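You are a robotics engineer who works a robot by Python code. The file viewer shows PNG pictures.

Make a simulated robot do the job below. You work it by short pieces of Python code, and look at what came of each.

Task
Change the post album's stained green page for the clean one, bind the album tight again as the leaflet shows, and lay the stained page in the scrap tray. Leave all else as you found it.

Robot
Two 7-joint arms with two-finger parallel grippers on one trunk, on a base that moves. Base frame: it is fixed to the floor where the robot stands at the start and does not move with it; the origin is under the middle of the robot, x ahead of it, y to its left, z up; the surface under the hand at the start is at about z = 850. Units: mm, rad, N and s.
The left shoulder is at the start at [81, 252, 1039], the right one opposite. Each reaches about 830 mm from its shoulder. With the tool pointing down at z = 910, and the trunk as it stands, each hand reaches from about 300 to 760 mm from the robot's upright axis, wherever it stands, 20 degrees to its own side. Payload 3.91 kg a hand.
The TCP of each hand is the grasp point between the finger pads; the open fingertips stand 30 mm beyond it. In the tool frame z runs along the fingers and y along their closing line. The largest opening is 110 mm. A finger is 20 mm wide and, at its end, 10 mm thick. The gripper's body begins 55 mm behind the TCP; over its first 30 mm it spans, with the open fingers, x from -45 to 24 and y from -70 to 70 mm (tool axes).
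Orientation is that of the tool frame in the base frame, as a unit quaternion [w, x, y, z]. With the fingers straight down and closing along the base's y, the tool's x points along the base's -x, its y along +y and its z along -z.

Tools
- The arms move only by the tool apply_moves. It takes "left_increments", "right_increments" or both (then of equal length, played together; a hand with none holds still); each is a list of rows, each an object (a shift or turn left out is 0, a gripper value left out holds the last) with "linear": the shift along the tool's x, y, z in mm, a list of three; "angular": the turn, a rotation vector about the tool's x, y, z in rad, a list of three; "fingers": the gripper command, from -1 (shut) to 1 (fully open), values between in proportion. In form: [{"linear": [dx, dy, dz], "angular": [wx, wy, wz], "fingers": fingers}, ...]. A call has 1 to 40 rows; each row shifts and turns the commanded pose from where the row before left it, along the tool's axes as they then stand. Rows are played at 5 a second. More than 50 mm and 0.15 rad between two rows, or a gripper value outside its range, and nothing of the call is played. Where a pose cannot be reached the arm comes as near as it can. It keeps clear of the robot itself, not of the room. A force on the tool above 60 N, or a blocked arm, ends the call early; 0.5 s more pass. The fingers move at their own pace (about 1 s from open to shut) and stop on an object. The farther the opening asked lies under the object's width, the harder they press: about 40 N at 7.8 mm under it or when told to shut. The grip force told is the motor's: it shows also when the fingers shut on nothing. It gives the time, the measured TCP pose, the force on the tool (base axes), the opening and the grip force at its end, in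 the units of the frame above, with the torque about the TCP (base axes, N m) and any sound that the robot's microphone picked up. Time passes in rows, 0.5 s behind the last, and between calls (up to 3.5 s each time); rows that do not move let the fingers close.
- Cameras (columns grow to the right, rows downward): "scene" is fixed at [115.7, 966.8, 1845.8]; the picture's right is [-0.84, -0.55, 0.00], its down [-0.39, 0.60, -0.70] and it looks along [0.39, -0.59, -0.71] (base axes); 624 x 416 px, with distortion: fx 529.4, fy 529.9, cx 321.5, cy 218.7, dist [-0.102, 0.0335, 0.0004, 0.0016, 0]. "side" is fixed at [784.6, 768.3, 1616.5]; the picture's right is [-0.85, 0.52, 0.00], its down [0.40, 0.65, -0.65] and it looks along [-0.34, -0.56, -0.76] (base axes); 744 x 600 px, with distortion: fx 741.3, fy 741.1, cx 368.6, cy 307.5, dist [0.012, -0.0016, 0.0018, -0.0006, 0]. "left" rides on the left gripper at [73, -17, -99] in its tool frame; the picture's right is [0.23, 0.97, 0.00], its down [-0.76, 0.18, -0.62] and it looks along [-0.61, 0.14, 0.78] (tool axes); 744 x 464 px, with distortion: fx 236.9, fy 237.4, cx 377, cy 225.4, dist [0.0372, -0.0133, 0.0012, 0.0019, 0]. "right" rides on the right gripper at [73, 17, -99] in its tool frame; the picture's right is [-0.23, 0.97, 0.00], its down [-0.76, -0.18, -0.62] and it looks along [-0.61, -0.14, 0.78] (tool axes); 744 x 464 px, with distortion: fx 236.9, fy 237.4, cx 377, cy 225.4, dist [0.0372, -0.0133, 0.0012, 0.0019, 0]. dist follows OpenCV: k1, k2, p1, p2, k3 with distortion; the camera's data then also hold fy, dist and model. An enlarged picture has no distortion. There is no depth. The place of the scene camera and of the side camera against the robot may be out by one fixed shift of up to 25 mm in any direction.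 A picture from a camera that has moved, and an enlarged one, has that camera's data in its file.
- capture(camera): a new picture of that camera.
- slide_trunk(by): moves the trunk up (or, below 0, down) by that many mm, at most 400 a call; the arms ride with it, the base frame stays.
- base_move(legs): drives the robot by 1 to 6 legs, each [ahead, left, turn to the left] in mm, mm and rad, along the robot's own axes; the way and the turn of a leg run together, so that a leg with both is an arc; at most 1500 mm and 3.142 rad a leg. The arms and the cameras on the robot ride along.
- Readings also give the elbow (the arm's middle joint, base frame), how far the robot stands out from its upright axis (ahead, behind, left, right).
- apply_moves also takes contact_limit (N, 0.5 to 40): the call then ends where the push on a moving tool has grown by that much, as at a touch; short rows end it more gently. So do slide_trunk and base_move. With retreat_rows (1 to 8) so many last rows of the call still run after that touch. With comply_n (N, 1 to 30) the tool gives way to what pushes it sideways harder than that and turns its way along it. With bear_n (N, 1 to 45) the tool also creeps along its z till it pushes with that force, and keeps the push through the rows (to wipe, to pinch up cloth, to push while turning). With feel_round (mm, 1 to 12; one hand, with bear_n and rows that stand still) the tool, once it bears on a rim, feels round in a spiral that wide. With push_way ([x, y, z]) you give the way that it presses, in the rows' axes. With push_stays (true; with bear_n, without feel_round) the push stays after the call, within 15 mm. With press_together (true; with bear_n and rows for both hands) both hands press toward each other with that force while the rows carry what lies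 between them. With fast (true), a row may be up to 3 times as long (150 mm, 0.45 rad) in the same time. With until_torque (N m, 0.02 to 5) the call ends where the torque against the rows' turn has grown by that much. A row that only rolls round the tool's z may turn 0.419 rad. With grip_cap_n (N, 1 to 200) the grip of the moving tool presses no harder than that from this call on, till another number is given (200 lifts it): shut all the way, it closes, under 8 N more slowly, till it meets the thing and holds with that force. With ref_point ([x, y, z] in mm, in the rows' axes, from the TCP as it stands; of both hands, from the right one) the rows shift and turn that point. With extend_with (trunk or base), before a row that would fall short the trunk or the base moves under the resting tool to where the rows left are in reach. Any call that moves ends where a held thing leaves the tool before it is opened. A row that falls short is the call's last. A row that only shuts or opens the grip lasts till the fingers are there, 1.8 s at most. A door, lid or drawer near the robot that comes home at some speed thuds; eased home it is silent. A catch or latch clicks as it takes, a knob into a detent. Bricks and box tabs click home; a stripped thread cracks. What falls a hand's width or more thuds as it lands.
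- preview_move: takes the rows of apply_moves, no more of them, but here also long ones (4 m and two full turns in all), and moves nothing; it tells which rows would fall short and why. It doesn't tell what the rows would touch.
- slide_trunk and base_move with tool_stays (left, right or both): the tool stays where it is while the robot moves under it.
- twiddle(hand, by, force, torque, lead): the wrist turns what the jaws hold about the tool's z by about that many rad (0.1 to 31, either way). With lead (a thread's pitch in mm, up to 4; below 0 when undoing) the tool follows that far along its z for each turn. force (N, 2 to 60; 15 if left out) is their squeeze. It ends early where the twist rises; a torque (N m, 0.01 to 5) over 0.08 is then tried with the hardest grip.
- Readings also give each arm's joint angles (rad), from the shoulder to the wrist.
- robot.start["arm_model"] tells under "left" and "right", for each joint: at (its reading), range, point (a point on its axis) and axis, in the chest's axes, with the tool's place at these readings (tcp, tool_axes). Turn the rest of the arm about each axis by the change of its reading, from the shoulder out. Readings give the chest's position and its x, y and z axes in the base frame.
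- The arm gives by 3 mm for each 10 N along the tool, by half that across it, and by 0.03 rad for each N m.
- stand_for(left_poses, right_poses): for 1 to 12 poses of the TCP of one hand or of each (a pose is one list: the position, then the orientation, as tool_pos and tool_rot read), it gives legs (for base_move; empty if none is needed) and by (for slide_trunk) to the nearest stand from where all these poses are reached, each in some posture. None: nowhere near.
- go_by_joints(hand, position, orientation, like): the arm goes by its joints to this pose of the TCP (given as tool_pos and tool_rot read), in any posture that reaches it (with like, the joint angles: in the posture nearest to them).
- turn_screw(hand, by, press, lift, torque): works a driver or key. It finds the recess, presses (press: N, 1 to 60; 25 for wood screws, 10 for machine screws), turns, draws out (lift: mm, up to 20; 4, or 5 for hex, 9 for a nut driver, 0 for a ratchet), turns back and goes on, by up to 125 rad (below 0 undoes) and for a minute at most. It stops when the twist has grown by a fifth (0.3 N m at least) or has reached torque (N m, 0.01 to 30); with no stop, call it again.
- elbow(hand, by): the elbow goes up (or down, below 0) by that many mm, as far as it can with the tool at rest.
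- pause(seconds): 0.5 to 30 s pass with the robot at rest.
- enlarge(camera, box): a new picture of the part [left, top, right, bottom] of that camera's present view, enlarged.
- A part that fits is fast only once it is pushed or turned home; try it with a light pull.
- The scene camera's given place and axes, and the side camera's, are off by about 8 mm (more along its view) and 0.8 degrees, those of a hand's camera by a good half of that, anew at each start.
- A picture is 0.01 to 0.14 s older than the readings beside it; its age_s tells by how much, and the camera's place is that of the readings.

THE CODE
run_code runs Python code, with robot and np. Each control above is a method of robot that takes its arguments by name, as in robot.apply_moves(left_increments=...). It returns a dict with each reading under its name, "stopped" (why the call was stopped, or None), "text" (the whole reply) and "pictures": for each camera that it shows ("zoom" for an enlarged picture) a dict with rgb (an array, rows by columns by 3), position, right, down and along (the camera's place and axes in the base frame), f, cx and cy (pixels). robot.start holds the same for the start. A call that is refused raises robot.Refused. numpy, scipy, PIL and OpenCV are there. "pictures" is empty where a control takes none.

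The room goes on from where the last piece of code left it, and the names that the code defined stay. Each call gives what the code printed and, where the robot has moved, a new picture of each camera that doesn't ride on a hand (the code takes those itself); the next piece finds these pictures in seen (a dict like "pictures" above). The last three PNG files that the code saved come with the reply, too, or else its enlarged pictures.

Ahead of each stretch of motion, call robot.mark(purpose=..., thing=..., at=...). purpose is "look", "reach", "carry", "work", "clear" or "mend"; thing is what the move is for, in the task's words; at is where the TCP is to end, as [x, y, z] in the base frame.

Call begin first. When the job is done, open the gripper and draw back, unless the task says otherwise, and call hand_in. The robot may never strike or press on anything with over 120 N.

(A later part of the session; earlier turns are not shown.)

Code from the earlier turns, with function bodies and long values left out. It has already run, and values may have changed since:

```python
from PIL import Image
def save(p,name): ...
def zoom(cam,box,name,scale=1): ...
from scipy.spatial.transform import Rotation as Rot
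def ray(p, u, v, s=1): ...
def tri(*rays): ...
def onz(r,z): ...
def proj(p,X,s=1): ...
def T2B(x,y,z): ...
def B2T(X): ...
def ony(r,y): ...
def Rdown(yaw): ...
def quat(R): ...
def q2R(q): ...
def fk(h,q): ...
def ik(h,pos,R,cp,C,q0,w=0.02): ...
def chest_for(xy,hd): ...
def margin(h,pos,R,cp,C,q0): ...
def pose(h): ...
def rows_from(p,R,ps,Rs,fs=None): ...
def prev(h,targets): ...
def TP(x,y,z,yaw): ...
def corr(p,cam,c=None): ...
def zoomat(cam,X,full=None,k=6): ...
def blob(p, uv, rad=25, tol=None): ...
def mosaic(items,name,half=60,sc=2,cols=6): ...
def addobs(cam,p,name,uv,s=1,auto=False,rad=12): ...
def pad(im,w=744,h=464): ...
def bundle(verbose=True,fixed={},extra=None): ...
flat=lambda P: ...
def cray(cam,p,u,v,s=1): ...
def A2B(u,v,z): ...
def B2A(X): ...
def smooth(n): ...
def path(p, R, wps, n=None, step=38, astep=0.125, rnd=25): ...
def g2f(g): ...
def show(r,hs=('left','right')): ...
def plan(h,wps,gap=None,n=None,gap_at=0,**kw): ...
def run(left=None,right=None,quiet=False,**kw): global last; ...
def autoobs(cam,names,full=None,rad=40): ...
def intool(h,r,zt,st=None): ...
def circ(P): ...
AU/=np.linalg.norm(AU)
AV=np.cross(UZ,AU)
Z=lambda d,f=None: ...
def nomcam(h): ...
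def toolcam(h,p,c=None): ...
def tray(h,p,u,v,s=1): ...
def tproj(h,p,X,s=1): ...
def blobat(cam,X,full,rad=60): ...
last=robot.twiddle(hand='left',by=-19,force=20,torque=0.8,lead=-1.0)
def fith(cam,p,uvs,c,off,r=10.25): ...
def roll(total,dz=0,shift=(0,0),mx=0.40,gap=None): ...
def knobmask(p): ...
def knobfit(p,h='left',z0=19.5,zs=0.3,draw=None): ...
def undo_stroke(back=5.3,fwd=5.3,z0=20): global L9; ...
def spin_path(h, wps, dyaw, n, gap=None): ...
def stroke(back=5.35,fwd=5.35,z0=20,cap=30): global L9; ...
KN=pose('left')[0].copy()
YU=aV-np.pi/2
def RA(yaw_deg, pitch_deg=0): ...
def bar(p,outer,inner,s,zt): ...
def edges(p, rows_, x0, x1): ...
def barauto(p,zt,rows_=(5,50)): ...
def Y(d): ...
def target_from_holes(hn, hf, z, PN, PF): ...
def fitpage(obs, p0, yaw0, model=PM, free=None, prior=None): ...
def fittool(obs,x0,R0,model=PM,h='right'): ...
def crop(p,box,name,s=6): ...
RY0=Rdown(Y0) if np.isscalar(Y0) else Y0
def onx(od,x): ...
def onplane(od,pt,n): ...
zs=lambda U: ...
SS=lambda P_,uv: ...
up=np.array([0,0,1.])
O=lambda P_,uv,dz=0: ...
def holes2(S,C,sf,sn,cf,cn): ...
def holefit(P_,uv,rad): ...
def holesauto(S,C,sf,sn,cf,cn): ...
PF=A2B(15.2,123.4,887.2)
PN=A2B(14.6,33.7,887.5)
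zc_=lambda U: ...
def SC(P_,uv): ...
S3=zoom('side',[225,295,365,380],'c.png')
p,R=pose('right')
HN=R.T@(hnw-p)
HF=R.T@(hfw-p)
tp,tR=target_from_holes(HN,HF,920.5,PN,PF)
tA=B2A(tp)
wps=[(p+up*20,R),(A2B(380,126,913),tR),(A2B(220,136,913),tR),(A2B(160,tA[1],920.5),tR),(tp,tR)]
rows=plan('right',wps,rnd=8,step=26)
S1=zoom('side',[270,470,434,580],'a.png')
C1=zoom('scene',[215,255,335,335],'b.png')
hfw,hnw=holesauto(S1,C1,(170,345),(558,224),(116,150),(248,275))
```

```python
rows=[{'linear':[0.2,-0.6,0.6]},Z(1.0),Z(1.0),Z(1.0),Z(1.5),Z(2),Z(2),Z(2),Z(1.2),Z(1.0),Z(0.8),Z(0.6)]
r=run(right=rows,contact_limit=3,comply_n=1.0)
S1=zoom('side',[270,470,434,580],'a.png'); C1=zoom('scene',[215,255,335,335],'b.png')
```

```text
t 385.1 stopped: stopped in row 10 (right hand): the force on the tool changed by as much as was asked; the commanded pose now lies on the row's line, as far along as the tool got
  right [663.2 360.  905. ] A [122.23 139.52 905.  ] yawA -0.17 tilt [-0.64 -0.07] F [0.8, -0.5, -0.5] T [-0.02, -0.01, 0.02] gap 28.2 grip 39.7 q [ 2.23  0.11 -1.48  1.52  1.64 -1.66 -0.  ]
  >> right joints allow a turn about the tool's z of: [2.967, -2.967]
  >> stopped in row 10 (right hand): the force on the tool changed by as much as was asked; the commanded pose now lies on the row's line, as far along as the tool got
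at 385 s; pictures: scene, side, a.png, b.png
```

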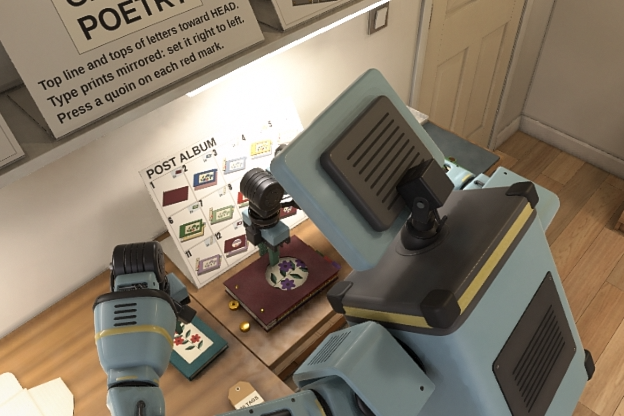

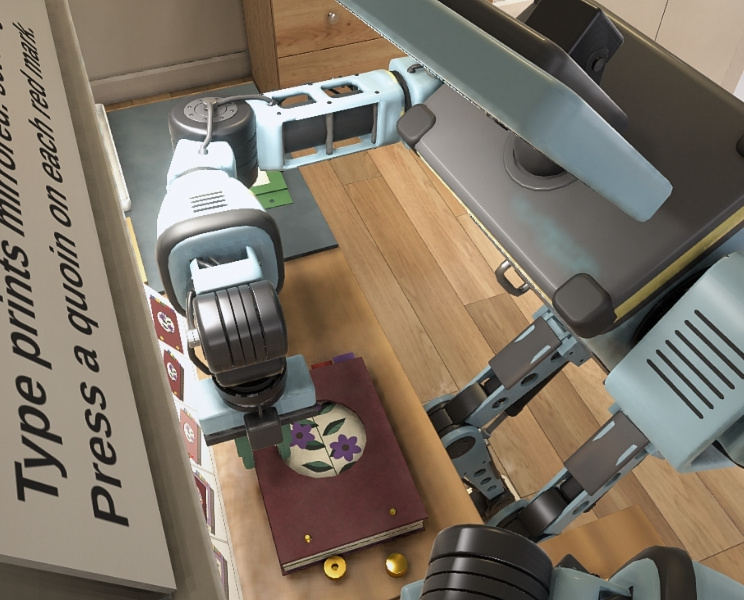

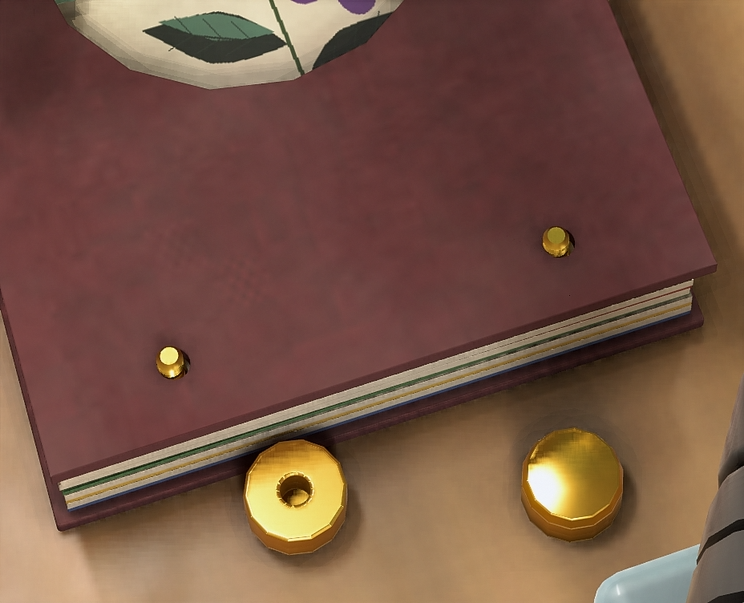

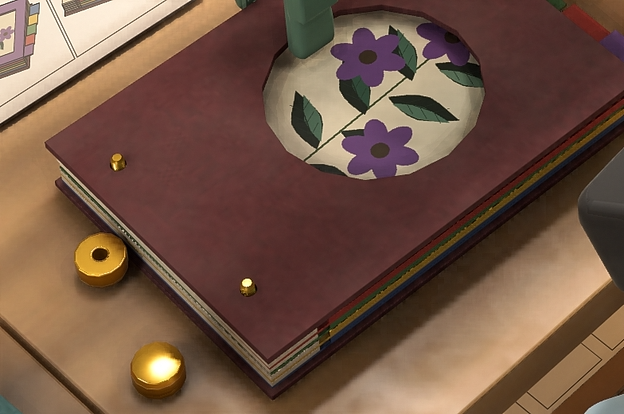

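```python
r=run(right=[{'linear':[0,-0.6,0],'angular':[0,0.004,0]},Z(0.6),Z(0.5)],contact_limit=3)
robot.mark(purpose='clear',thing='front cover',at=pose('right')[0].tolist())
r=run(right=[{'fingers':g2f(38)}])
S1=zoom('side',[270,470,434,580],'a.png'); C1=zoom('scene',[215,255,335,335],'b.png')
```

```text
t 386.0 stopped: None
  right [664.  359.8 905.4] A [122.24 140.34 905.4 ] yawA -0.17 tilt [-0.48 -0.05] F [0.5, -1.1, -0.3] T [-0.05, 0.04, 0.03] gap 28.2 grip 40.4 q [ 2.23  0.11 -1.48  1.52  1.64 -1.66 -0.  ]
  >> right joints allow a turn about the tool's z of: [2.967, -2.967]
t 386.6 stopped: None
  right [663.9 359.9 905.4] A [122.17 140.22 905.4 ] yawA -0.08 tilt [-0.48 -0.05] F [0.5, 0.0, 0.8] T [0.0, -0.01, 0.04] gap 38.2 grip 0.1 q [ 2.23  0.11 -1.48  1.52  1.64 -1.66 -0.01]
  >> right joints allow a turn about the tool's z of: [2.967, -2.967]
at 387 s; pictures: scene, side, a.png, b.png
```

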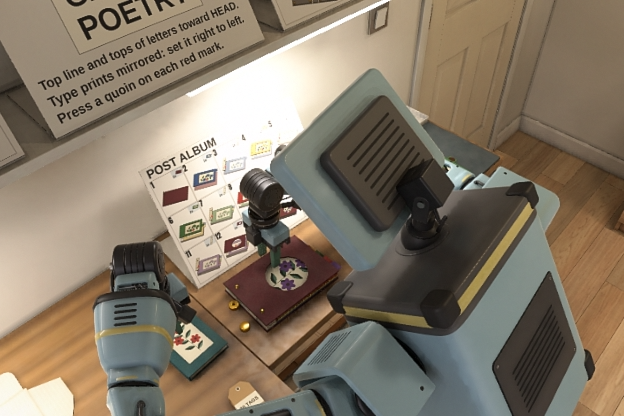

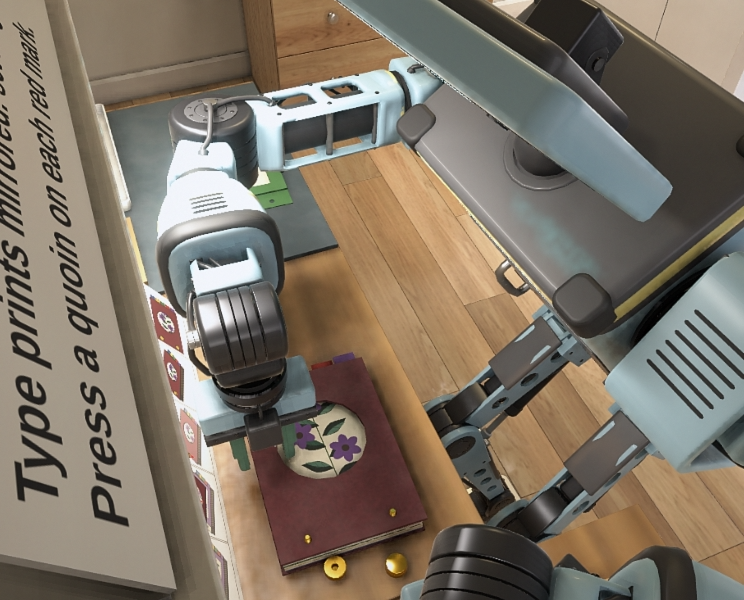

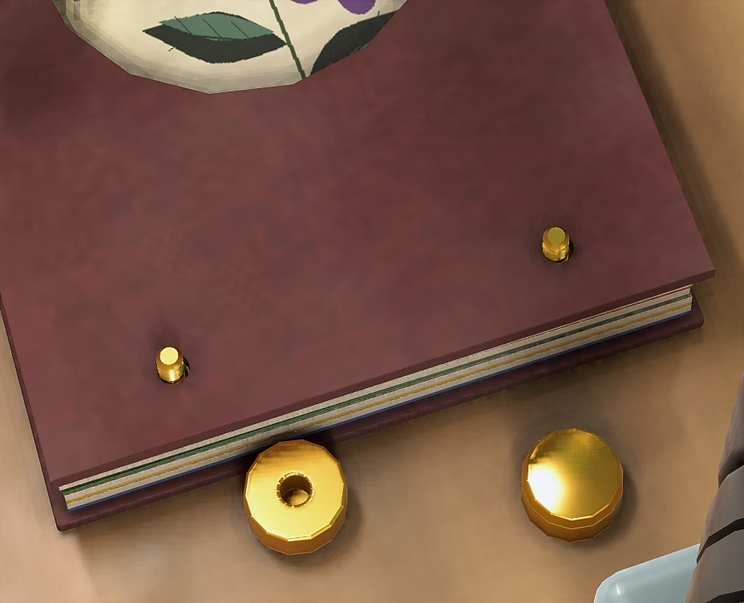

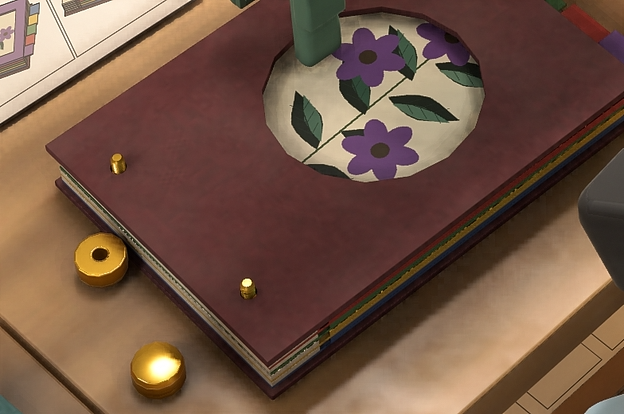

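```python
for s_,c_ in (((51.5,481.5),(45,146)),((714,270.5),(269,363.5)),((57,524),(54.5,179))):
    X,e=tri(cray('side',S1,*s_),cray('scene',C1,*c_)); print(B2A(X),e)
X,e=tri(cray('side',S1,295,490),cray('scene',C1,101,254)); print('far knob bore',B2A(X),e); KFw=X
X,e=tri(cray('side',S1,573,474),cray('scene',C1,158,364)); print('near knob top',B2A(X),e)
print(B2A(KN)); show(last)
S6=zoom('side',[310,530,434,600],'a.png')
```

```text
[ -1.03 154.88 880.5 ] [0.2, 0.2]
[ -0.97   1.48 879.08] [0.2, 0.2]
[  0.19 155.66 854.26] [0.1, 0.1]
far knob bore [-11.97 104.13 861.53] [0.1, 0.1]
near knob top [-27.61  44.38 859.4 ] [0.0, 0.0]
[-27.84  44.67 879.3 ]
t 386.6 stopped: None
  left [656.2 674.7 989.8] A [-183.17   63.25  989.8 ] yawA -90.00 tilt [0.22 0.14] F [-0.6, -0.4, 0.5] T [0.02, 0.02, 0.0] gap 32.2 grip 0.0 q [-0.38  2.    1.27  1.92  1.89 -1.73  0.62]
  right [663.9 359.9 905.4] A [122.17 140.22 905.4 ] yawA -0.08 tilt [-0.48 -0.05] F [0.5, 0.0, 0.8] T [0.0, -0.01, 0.04] gap 38.2 grip 0.1 q [ 2.23  0.11 -1.48  1.52  1.64 -1.66 -0.01]
  >> right joints allow a turn about the tool's z of: [2.967, -2.967]
at 387 s; pictures: a.png
```

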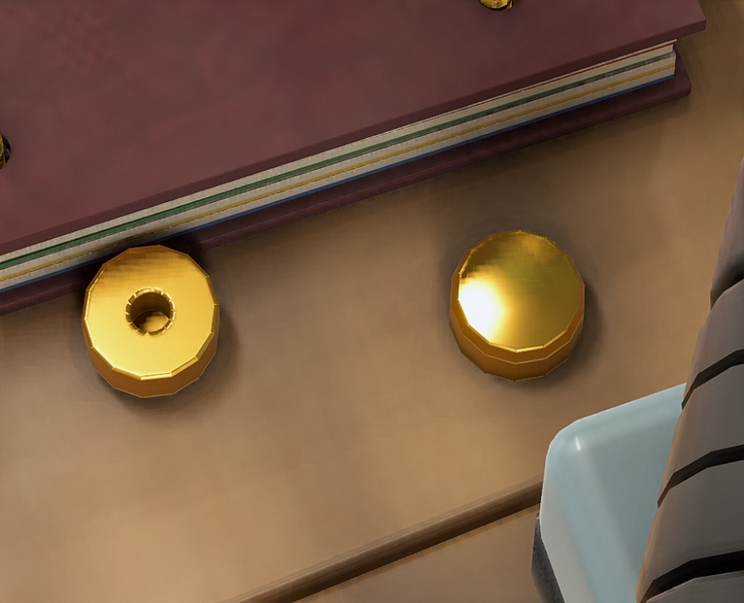

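```python
print('gap line',B2A(onz(cray('side',S6,215,602),850)),B2A(onz(cray('side',S6,540,487),850)))
L0=robot.capture(camera='left')['pictures']['left']; Image.fromarray(L0['rgb']).resize((1116,696)).save('b.png')
C2=zoom('scene',[150,285,270,395],'a.png')
am=robot.start['arm_model']['left']
print([j['range'] for j in am['joints']] if 'joints' in am else am)
def RL(pitch,yaw=0): return RA(yaw,pitch)
for a,b in ((52,-38),(58,-32)):
    K=A2B(-12,104,856); K2=A2B(-40,104,861)
    print(a,b,prev('left',[(K-RL(a)[:,2]*80,RL(a)),(K-RL(a)[:,2]*25,RL(a)),(K2-RL(0)[:,2]*35,RL(0)),(K2-RL(b)[:,2]*25,RL(b)),(K2-RL(a)[:,2]*25,RL(a))]))
```

```text
gap line [-56.76 107.21 850.  ] [-56.39  50.76 850.  ]
{'at': [1.02381, 2.09928, 0.17069, 2.05059, 2.32687, -1.85145, 0.51679], 'range': [[-1.15192, 2.96706], [-0.40143, 2.56563], [-2.56563, 2.56563], [0.03491, 2.51327], [-2.86234, 2.86234], [-2.00713, 2.00713], [-3.00197, 3.00197]], 'point': [[20.0, 182.0, 0.0], [20.0, 252.0, 0.0], [-23.0, 338.2, 26.2], [-111.7, 536.8, 114.8], [-64.5, 512.0, 202.7], [48.8, 412.8, 347.5], [79.3, 412.8, 301.7]], 'axis': [[0.0, -1.0, 0.0], [0.5202, 0.0, 0.8541], [0.4307, -0.8635, -0.2623], [0.8152, 0.497, -0.2976], [-0.5424, 0.4746, -0.6932], [-0.4113, -0.8695, -0.2735], [-0.5536, 0.0, 0.8328]], 'slides': [False, False, False, False, False, False, False], 'tcp': [154.0, 412.8, 189.3], 'tool_axes': [[-0.8328, -0.0002, -0.5536], [-0.0002, 1.0, -0.0001], [0.5536, 0.0, -0.8328]]}
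52 -38 left hand would fall short: row 4, 5 (row 4: joint 2, 6 at its end (1 is at the shoulder); short by 7.0 mm and 0.209 rad; another posture of the arm reaches the last pose; with extend_with the robot looks for a place from which the rows are in reach)
58 -32 left hand would fall short: row 4 (row 4: joint 2, 6 at its end (1 is at the shoulder); short by 4.0 mm and 0.105 rad; another posture of the arm reaches the last pose; with extend_with the robot looks for a place from which the rows are in reach)
at 387 s; pictures: scene, side, b.png, a.png
```

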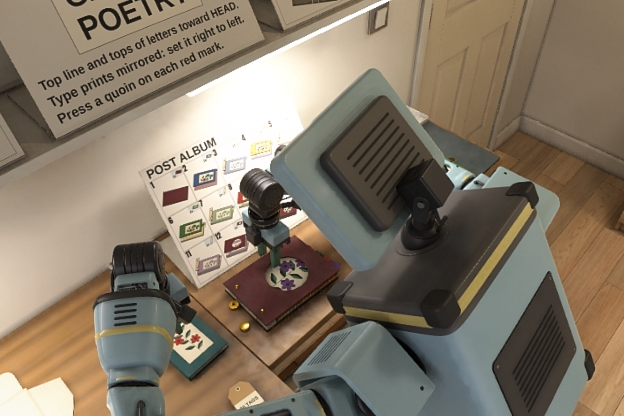

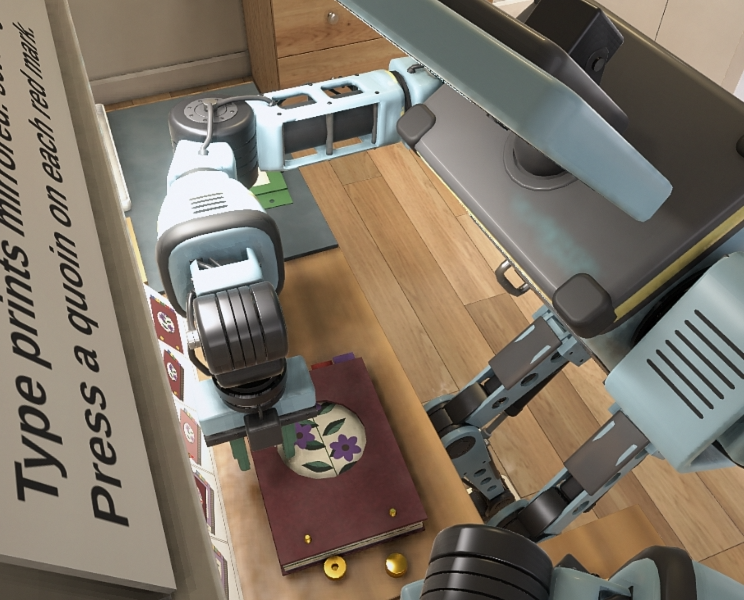

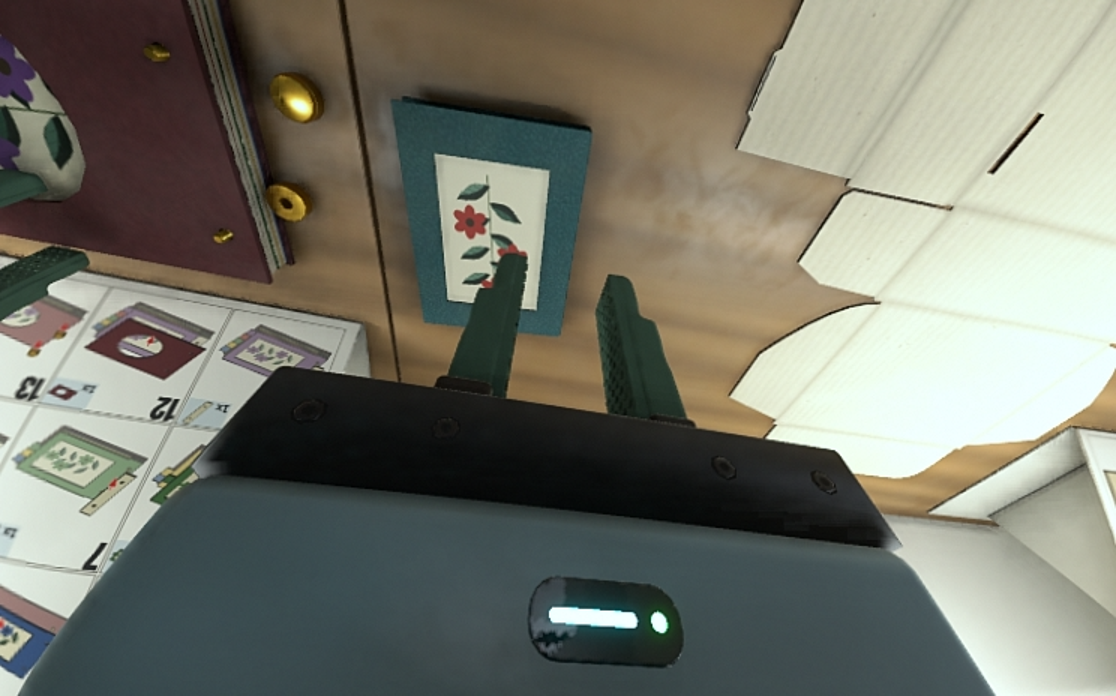

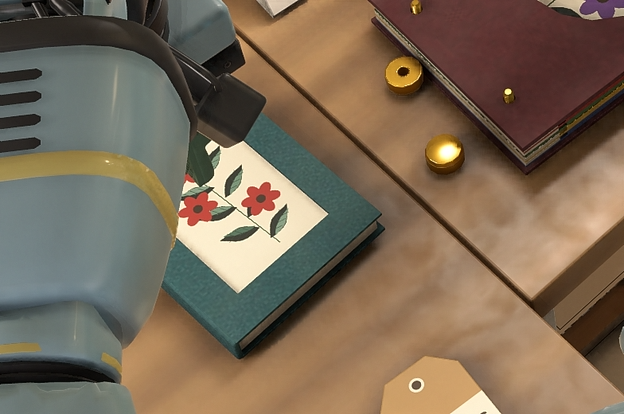

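```python
for c_,l_ in (((382,213),(391,100)),((238,345),(591,127))):
    X,e=tri(cray('scene',C2,*c_),cray('left',L0,l_[0]/1.5,l_[1]/1.5)); print(B2A(X),e)
print(B2A(onz(cray('left',L0,424/1.5,322/1.5),866)),B2A(onz(cray('left',L0,560/1.5,335/1.5),866)))
print('cardboard',B2A(onz(cray('left',L0,737/1.5,149/1.5),852)),B2A(onz(cray('left',L0,729/1.5,397/1.5),852)))
for yaw,b in ((0,-22),(0,-25),(-10,-30),(-15,-34),(-20,-38),(-25,-38),(-30,-38)):
    a=52
    K=A2B(-12,104,856); K2=A2B(-38,100,861)
    seq=[(K-RL(a)[:,2]*80,RL(a)),(K-RL(a)[:,2]*25,RL(a))]+[(K2-RL(x,yaw*t)[:,2]*28,RL(x,yaw*t)) for x,t in ((30,0.3),(0,0.7),(b,1),(0,1),(30,1),(a,1),(0,1),(b,1))]
    print(yaw,b,prev('left',seq)[:170])
```

```text
[-80.76  31.86 866.65] [0.7, 0.7]
[-185.67   19.6   866.73] [0.6, 0.6]
[-94.17 177.08 866.  ] [-201.   165.1  866. ]
cardboard [-274.83   12.68  852.  ] [-383.21  213.6   852.  ]
0 -22 every row is in reach
0 -25 every row is in reach
-10 -30 left hand would fall short: row 5, 10 (row 5: joint 2, 6 at its end (1 is at the shoulder); short by 4.0 mm and 0.07 rad; the last pose is in reach with the trunk moved b
-15 -34 left hand would fall short: row 5, 10 (row 5: joint 2, 6 at its end (1 is at the shoulder); short by 4.0 mm and 0.157 rad; the last pose is in reach with the trunk moved 
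-20 -38 left hand would fall short: row 5, 6, 10 (row 5: joint 2, 6 at its end (1 is at the shoulder); short by 7.0 mm and 0.227 rad; the last pose is in reach with the trunk mov
-25 -38 left hand would fall short: row 5, 6, 10 (row 5: joint 2, 6 at its end (1 is at the shoulder); short by 7.0 mm and 0.227 rad; the last pose is in reach with the trunk mov
-30 -38 left hand would fall short: row 5, 6, 10 (row 5: joint 2, 6 at its end (1 is at the shoulder); short by 7.0 mm and 0.227 rad; the last pose is in reach with the trunk mov
at 387 s; pictures: scene, side
```

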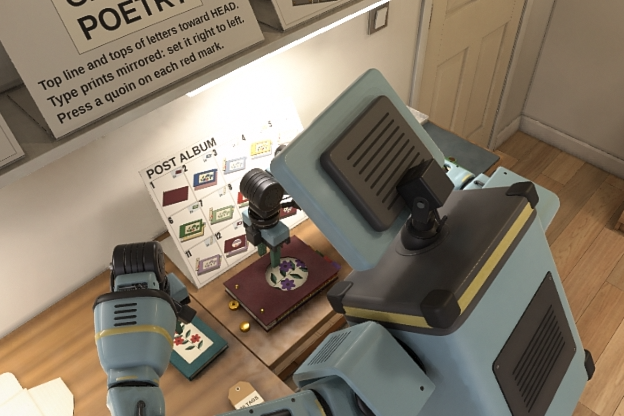

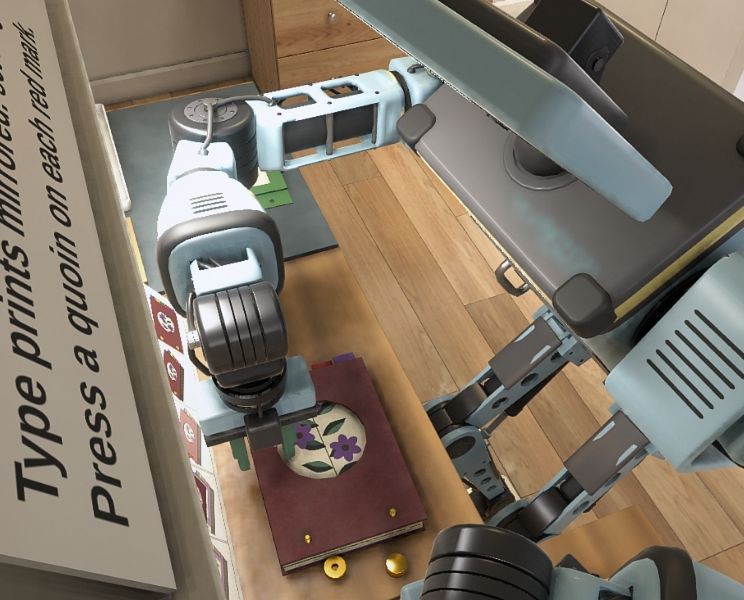

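```python
for yaw,b in ((0,-28),(10,-30),(15,-32),(20,-34),(30,-38)):
    a=52
    seq=[(K-RL(a)[:,2]*80,RL(a)),(K-RL(a)[:,2]*25,RL(a))]+[(K2-RL(x,yaw*t)[:,2]*28,RL(x,yaw*t)) for x,t in ((30,0.3),(0,0.7),(b,1),(0,1),(30,1),(a,1),(0,1),(b,1))]
    print(yaw,b,prev('left',seq)[:260])
print(RL(52,0).T@AU, RL(52,0).T@up)
```

```text
0 -28 every row is in reach
10 -30 left hand would fall short: row 5, 10 (row 5: joint 2, 6 at its end (1 is at the shoulder); short by 4.0 mm and 0.07 rad; the last pose is in reach with the trunk moved by 100.0 mm; with extend_with the robot looks for a place from which the rows are in reach)
15 -32 left hand would fall short: row 5, 10 (row 5: joint 2, 6, 7 at its end (1 is at the shoulder); short by 3.0 mm and 0.122 rad; the last pose is in reach with the trunk moved by -150.0 mm; with extend_with the robot looks for a place from which the rows are in r
20 -34 left hand would fall short: row 5, 6, 10 (row 5: joint 2, 7 at its end (1 is at the shoulder); short by 9.0 mm and 0.279 rad; the last pose is in reach with the trunk moved by -150.0 mm; with extend_with the robot looks for a place from which the rows are in r
30 -38 left hand would fall short: row 5, 6, 10 (row 5: joint 2, 7 at its end (1 is at the shoulder); short by 14.0 mm and 0.489 rad; the last pose is in reach with the trunk moved by 150.0 mm; with extend_with the robot looks for a place from which the rows are in r
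[0.62 0.   0.79] [ 0.79  0.   -0.62]
at 387 s; pictures: scene, side
```

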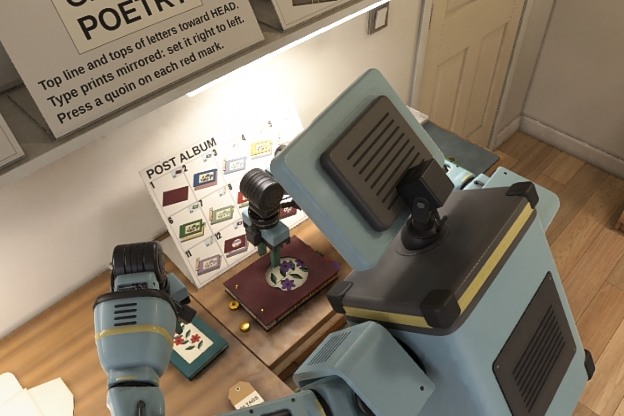

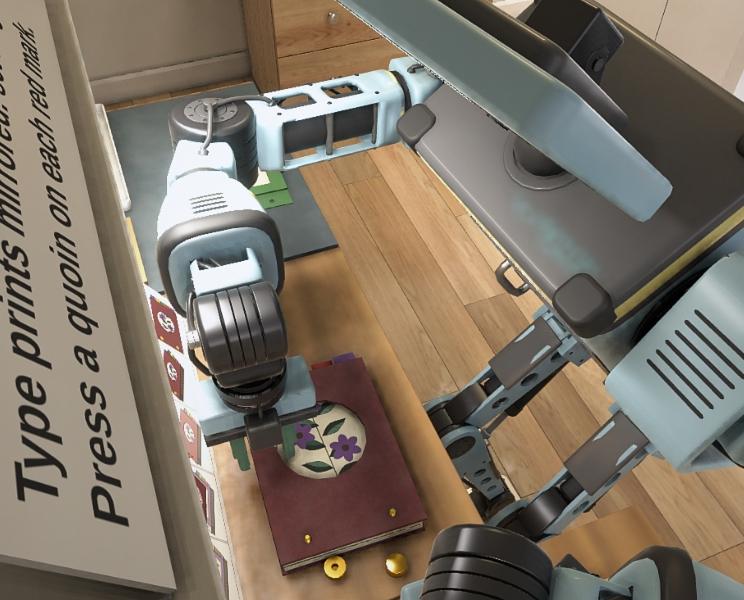

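```python
def RL(pitch,yaw=0): return Rot.from_rotvec(up*np.radians(yaw)).as_matrix()@RA(0,pitch)
for yaw,b in ((-10,-30),(-15,-32),(-15,-35),(-20,-35),(-25,-38),(10,-30)):
    a=52
    seq=[(K-RL(a)[:,2]*80,RL(a)),(K-RL(a)[:,2]*25,RL(a))]+[(K2-RL(x,yaw*t)[:,2]*28,RL(x,yaw*t)) for x,t in ((30,0.3),(0,0.7),(b,1),(0,1),(30,1),(a,1),(0,1),(b,1))]
    print(yaw,b,prev('left',seq)[:130])
```

```text
-10 -30 every row is in reach
-15 -32 every row is in reach
-15 -35 left hand would fall short: row 5, 10 (row 5: joint 2, 6 at its end (1 is at the shoulder); short by 4.0 mm and 0.087 rad; the las
-20 -35 left hand would fall short: row 5 (row 5: joint 2, 6 at its end (1 is at the shoulder); short by 2.0 mm and 0.052 rad; the last po
-25 -38 left hand would fall short: row 5, 10 (row 5: joint 2, 6 at its end (1 is at the shoulder); short by 3.0 mm and 0.07 rad; another 
10 -30 left hand would fall short: row 5, 10 (row 5: joint 2, 6 at its end (1 is at the shoulder); short by 4.0 mm and 0.105 rad; the las
at 387 s; pictures: scene, side
```

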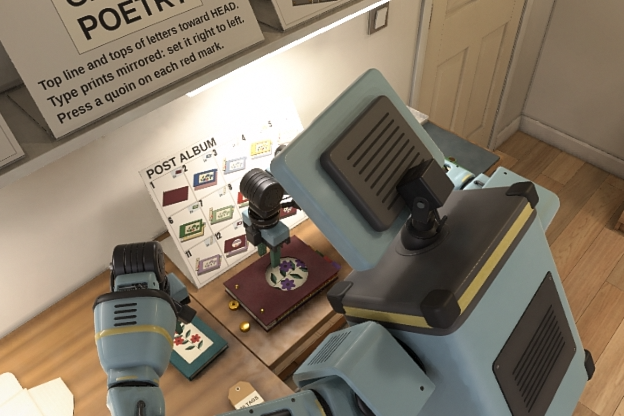

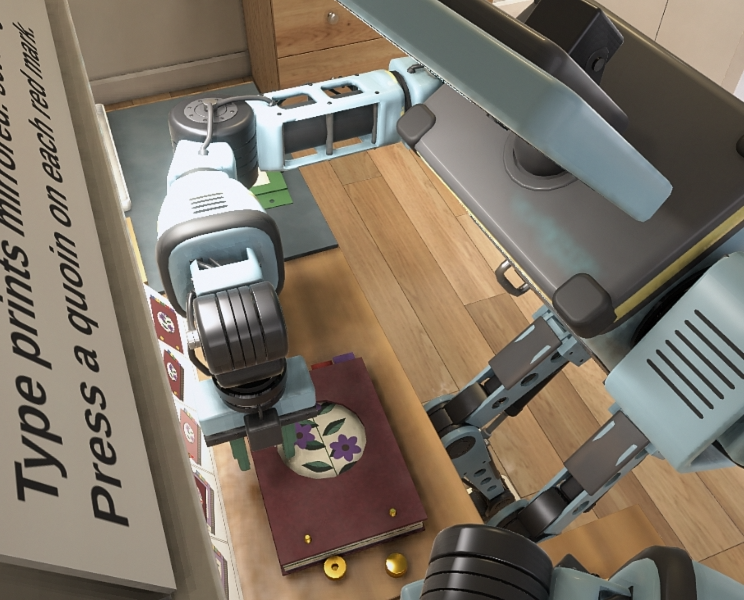

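```python
K=A2B(-12.0,104.1,855.7); R1=RL(52,0); ct=np.array([-6,0,27.8]); g1=K-R1@ct; pre=g1-R1[:,2]*16+up*2
pr,Rr_=pose('right')
N=18
rl=plan('left',[(pre-R1[:,2]*25+up*12,RL(48,-4)),(pre,R1)],n=N,gap=34,rnd=20)
rr=plan('right',[(pr+up*14,Rr_),(A2B(170,132,935),Rdown(YU-0.15)),(A2B(320,90,950),RY0)],n=N,gap=6,gap_at=7,rnd=8,astep=0.3)
print(max(np.linalg.norm(x['angular']) for x in rl),max(np.linalg.norm(x['angular']) for x in rr))
print(robot.preview_move(left_increments=rl,right_increments=rr)['text'])
print([np.round(x['linear'],0).tolist() for x in rr[:6]])
```

```text
0.12740233639972262 0.13773393837025857
every row is in reach
[[-0.0, 0.0, -2.0], [0.0, 0.0, -6.0], [5.0, 1.0, -7.0], [14.0, 2.0, -5.0], [16.0, 2.0, -5.0], [16.0, 1.0, -4.0]]
at 387 s; pictures: scene, side
```

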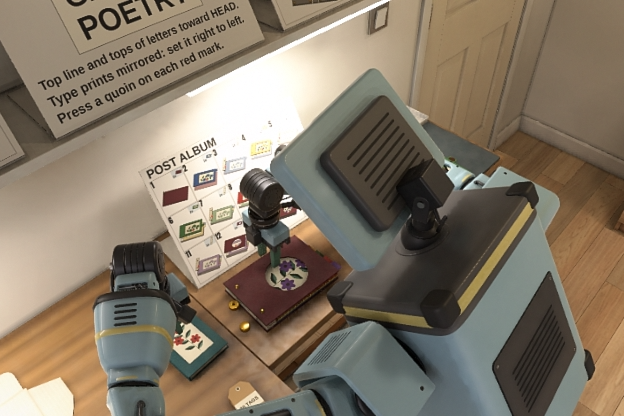

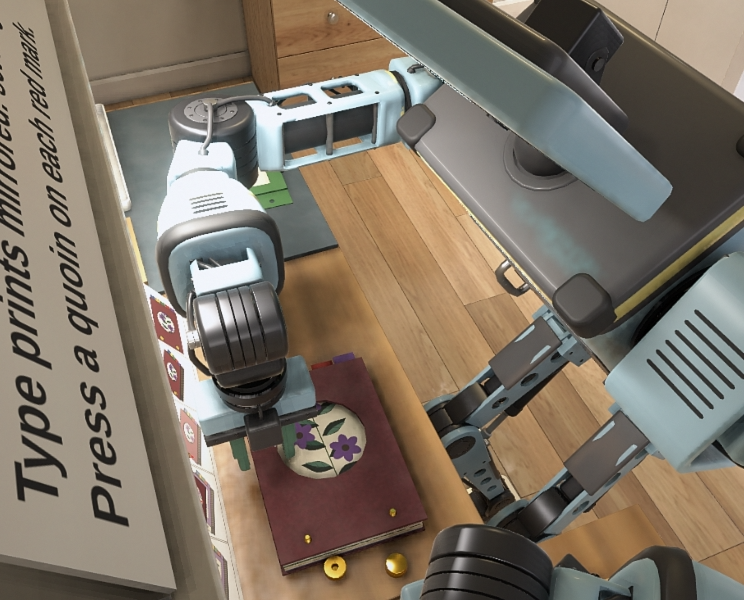

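```python
robot.mark(purpose='mend',thing='upturned knob',at=g1.tolist())
r=run(left=rl,right=rr)
L2=zoom('left',[300,100,460,200],'a.png'); C1=zoom('scene',[185,265,305,345],'b.png'); S1=zoom('side',[270,490,434,600],'c.png')
```

```text
t 390.6 stopped: None
  left [664.8 528.5 889.7] A [-42.47 103.9  889.7 ] yawA 0.44 tilt [45.14  0.03] F [-0.1, 0.3, -0.2] T [0.0, -0.01, -0.04] gap 33.9 grip 0.1 q [-0.74  2.05  1.16  1.84  2.54 -0.99  1.77]
  right [570.3 177.7 950.9] A [320.53  89.13 950.9 ] yawA -90.22 tilt [0.2  0.25] F [0.2, -0.4, 1.0] T [0.01, 0.02, 0.03] gap 5.8 grip 0.0 q [ 2.35  0.7  -1.44  2.13  1.82 -1.71  1.61]
  >> left joints allow a turn about the tool's z of: [4.887, -1.396]
  >> right joints allow a turn about the tool's z of: [1.396, -4.538]
at 391 s; pictures: scene, side, a.png, b.png, c.png
```

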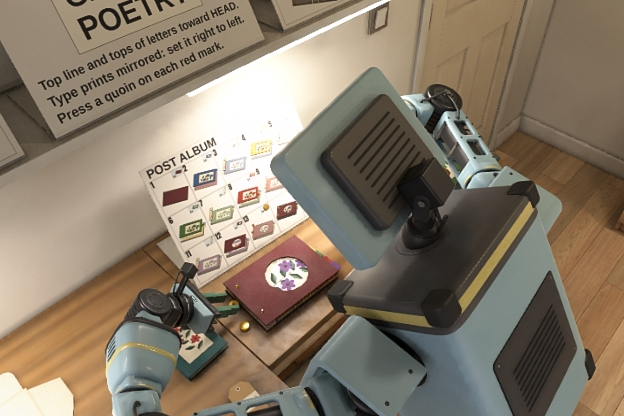

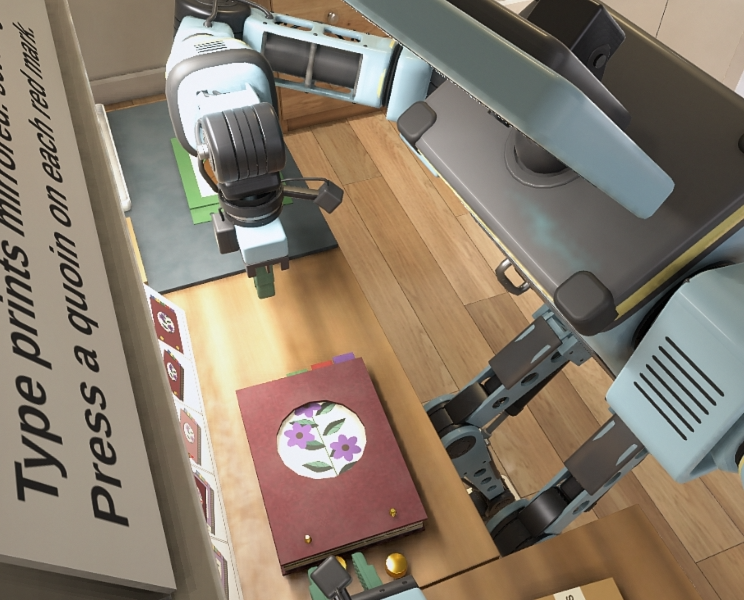

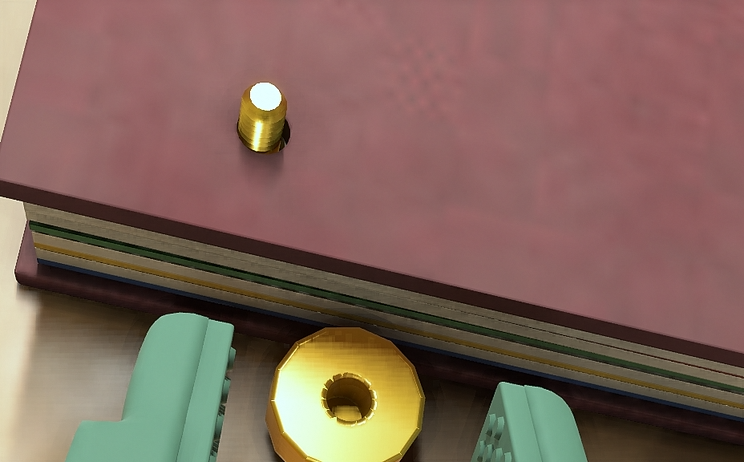

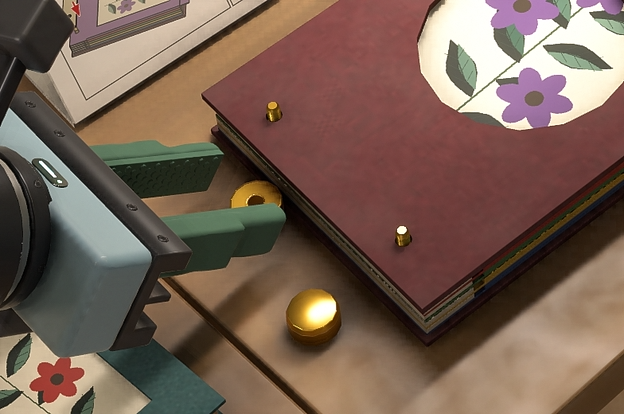

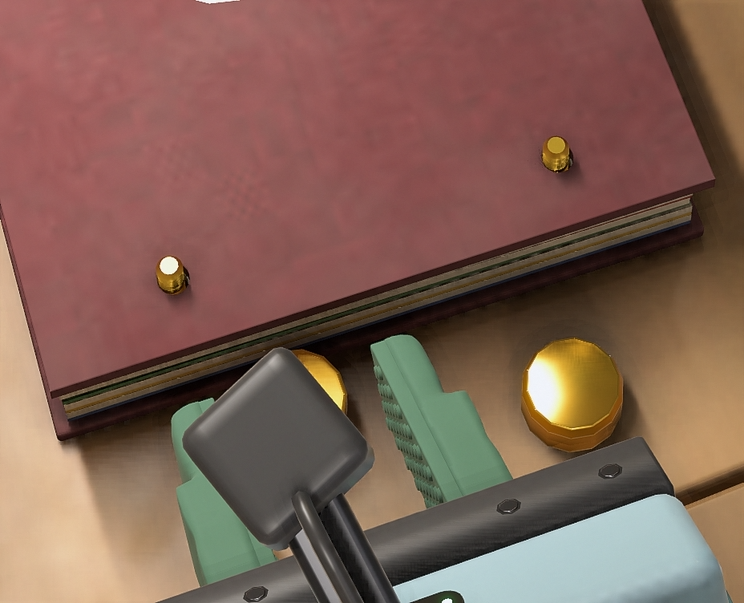

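```python
p,R=pose('left'); n=R.T@up
for zt in (860.4,861.4,862.4):
    pt=R.T@(np.r_[p[:2],zt]-p)
    O=lambda uv: onplane(tray('left',L2,*uv),pt,n)
    b=O((348.5,398)); print(zt,'bore',b,'centre',b-n*5.7,'world',B2A(p+R@b),'dia',np.linalg.norm(O((268,410))-O((425,400))))
print('post',B2A(p+R@onplane(tray('left',L2,265,96),R.T@(np.r_[p[:2],887.2]-p),n)))
```

```text
860.4 bore [-4.2   0.34 42.2 ] centre [-8.69  0.32 45.71] world [-11.81 103.56 860.4 ] dia 23.777856103931345
861.4 bore [-3.67  0.22 41.25] centre [-8.17  0.2  44.76] world [-12.23 103.68 861.4 ] dia 23.621049383752275
862.4 bore [-3.15  0.11 40.3 ] centre [-7.64  0.09 43.81] world [-12.66 103.8  862.4 ] dia 23.464242663573195
post [ 14.94 123.4  887.2 ]
at 391 s; pictures: none, as the robot has not moved
```

```python
d=np.array([-2.2,0.2,17.0])
r=run(left=[{'linear':(d*w).tolist()} for w in (0.25,0.3,0.25,0.13,0.07)],contact_limit=3)
L2=zoom('left',[300,130,460,230],'a.png'); C1=zoom('scene',[185,265,305,345],'b.png')
```

```text
t 391.9 stopped: None
  left [662.4 517.2 877.1] A [-30.92 104.05 877.1 ] yawA 0.51 tilt [45.1  -0.05] F [-0.5, -0.3, -0.4] T [0.01, -0.01, -0.02] gap 33.9 grip 0.0 q [-0.76  2.07  1.15  1.86  2.53 -0.94  1.77]
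  >> left joints allow a turn about the tool's z of: [4.887, -1.396]
at 392 s; pictures: scene, side, a.png, b.png
```

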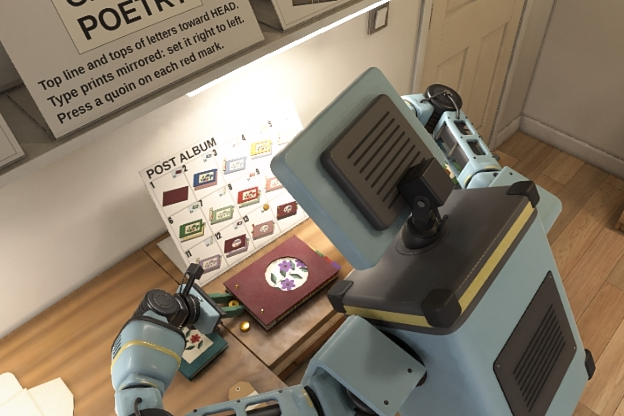

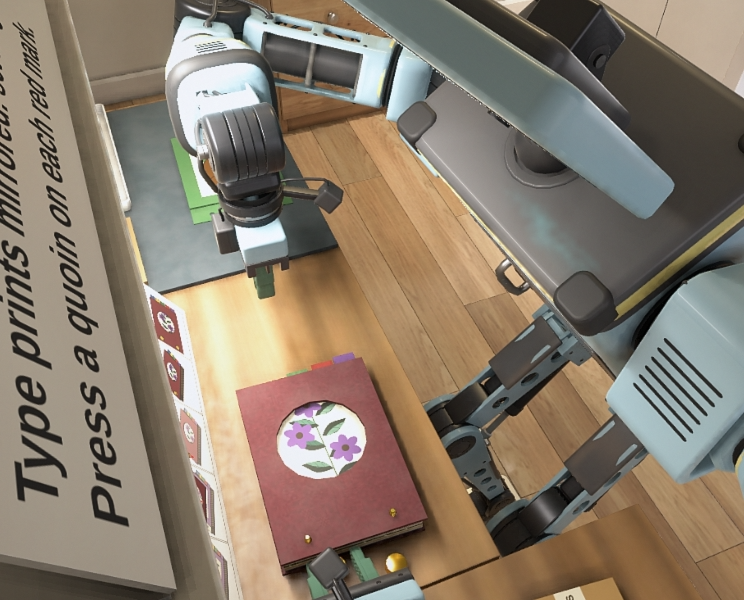

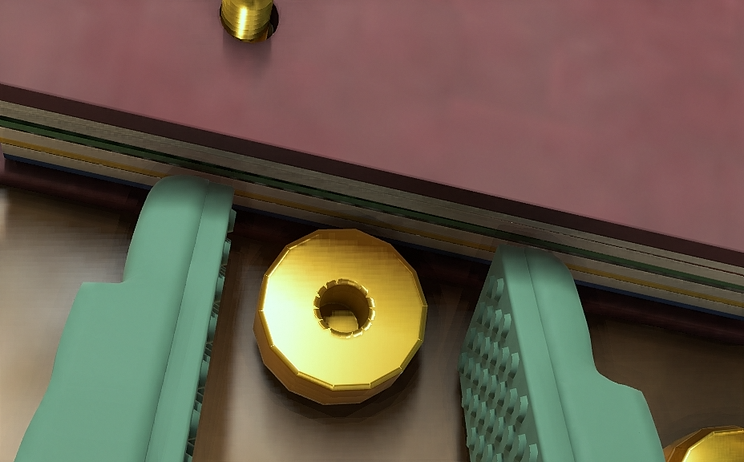

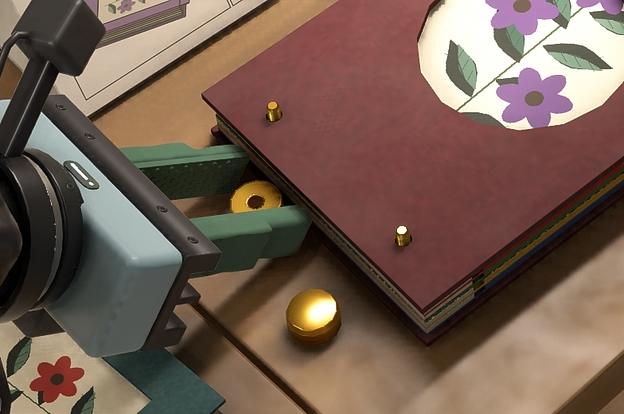

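```python
r=run(left=[{'fingers':g2f(25)},{'fingers':-1}])
L2=zoom('left',[300,130,460,230],'a.png'); C1=zoom('scene',[185,265,305,345],'b.png')
```

```text
t 392.9 stopped: None
  left [662.4 517.  877. ] A [-30.73 104.1  877.  ] yawA 0.51 tilt [45.1  -0.05] F [-0.1, 0.2, 0.2] T [-0.01, 0.03, -0.01] gap 21.9 grip 39.9 q [-0.76  2.07  1.15  1.86  2.53 -0.94  1.77]
  >> left joints allow a turn about the tool's z of: [4.887, -1.396]
at 393 s; pictures: scene, side, a.png, b.png
```

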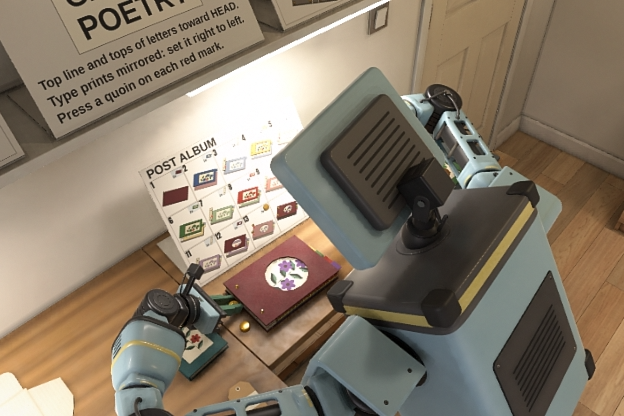

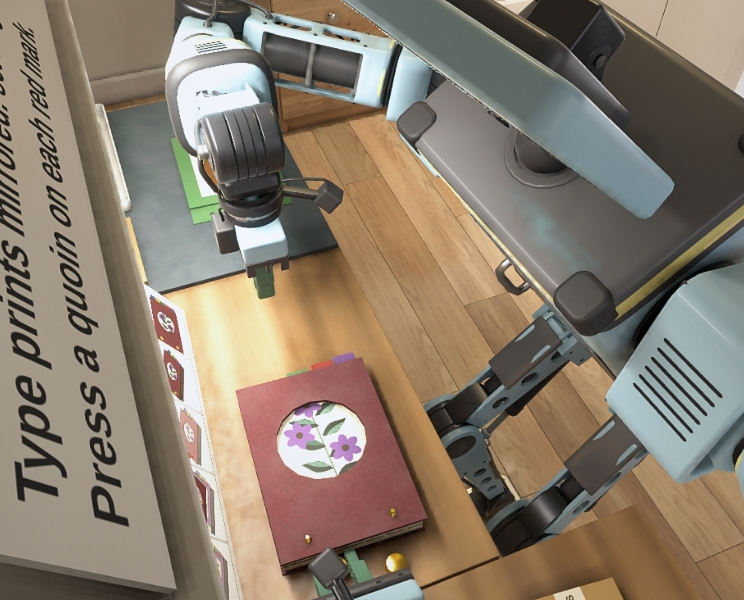

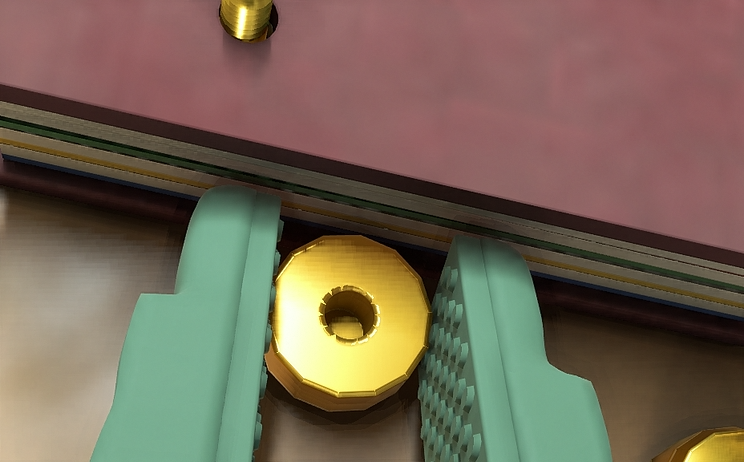

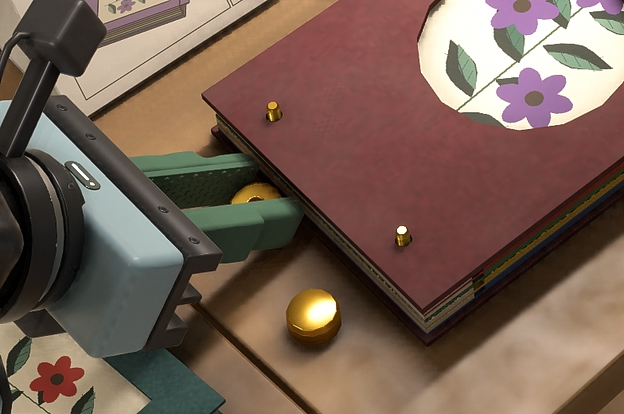

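```python
p,R=pose('left'); n=R.T@up
b=onplane(tray('left',L2,349.5,314.5),R.T@(np.r_[p[:2],861.4]-p),n); ck=b-n*5.7; print(ck,B2A(p+R@ck))
def swing(h,ck,keys,N):
    # keys: (t, A-position of the reference point, pitch, yaw)
    p,R=pose(h); t=np.arange(1,N+1)/N; a=0.18
    e=np.where(t<a,t*t/(2*a*(1-a)),np.where(t>1-a,1-(1-t)**2/(2*a*(1-a)),(t-a/2)/(1-a)))
    ts=[k[0] for k in keys]; ps=[];Rs=[]
    for x in e:
        c_=np.array([np.interp(x,ts,[k[1][i] for k in keys]) for i in range(3)])
        Rr=RL(np.interp(x,ts,[k[2] for k in keys]),np.interp(x,ts,[k[3] for k in keys]))
        ps.append(A2B(*c_)-Rr@ck); Rs.append(Rr)
    return ps,Rs
k0=B2A(p+R@ck)
keys=[(0,k0,52,0.5),(0.07,(-19,103.7,860),51,0),(0.25,(-34,103,865),37,-2),(0.6,(-42,102,866),5,-9),(1,(-42,102,865),-30,-15)]
ps,Rs=swing('left',ck,keys,16)
rows=rows_from(p,R,ps,Rs); print(max(np.linalg.norm(x['angular']) for x in rows))
print(robot.preview_move(left_increments=rows)['text'])
```

```text
[-6.16 -0.06 26.68] [-13.52 104.09 855.7 ]
0.12449821406191798
every row is in reach
at 393 s; pictures: scene, side
```

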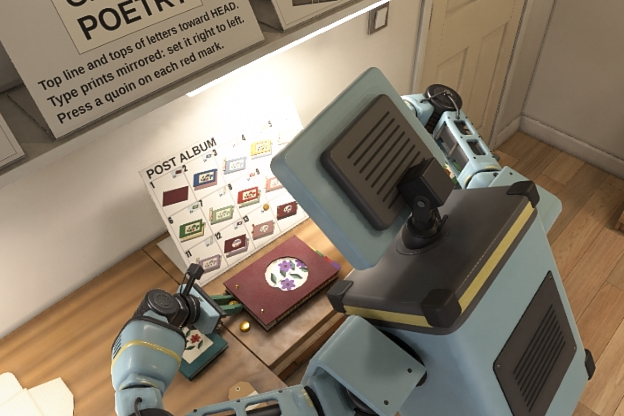

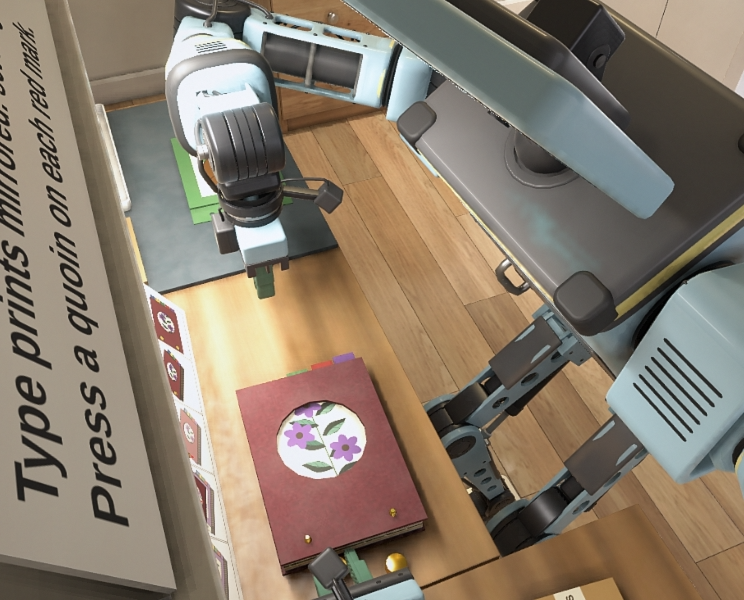

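```python
robot.mark(purpose='mend',thing='upturned knob',at=ps[-1].tolist())
r=run(left=rows)
L2=zoom('left',[300,130,460,230],'a.png'); C1=zoom('scene',[185,265,305,345],'b.png'); S1=zoom('side',[270,490,434,600],'c.png')
```

```text
t 396.6 stopped: None
  left [654.8 512.5 885.9] A [-24.66  97.68 885.9 ] yawA -15.11 tilt [-27.54   7.79] F [-0.8, 0.2, -0.4] T [-0.02, 0.02, -0.02] gap 21.9 grip 40.0 q [-0.91  2.56  1.54  2.07  1.36 -2.    2.59]
  >> left joints allow a turn about the tool's z of: [5.585, -0.349]
at 397 s; pictures: scene, side, a.png, b.png, c.png
```

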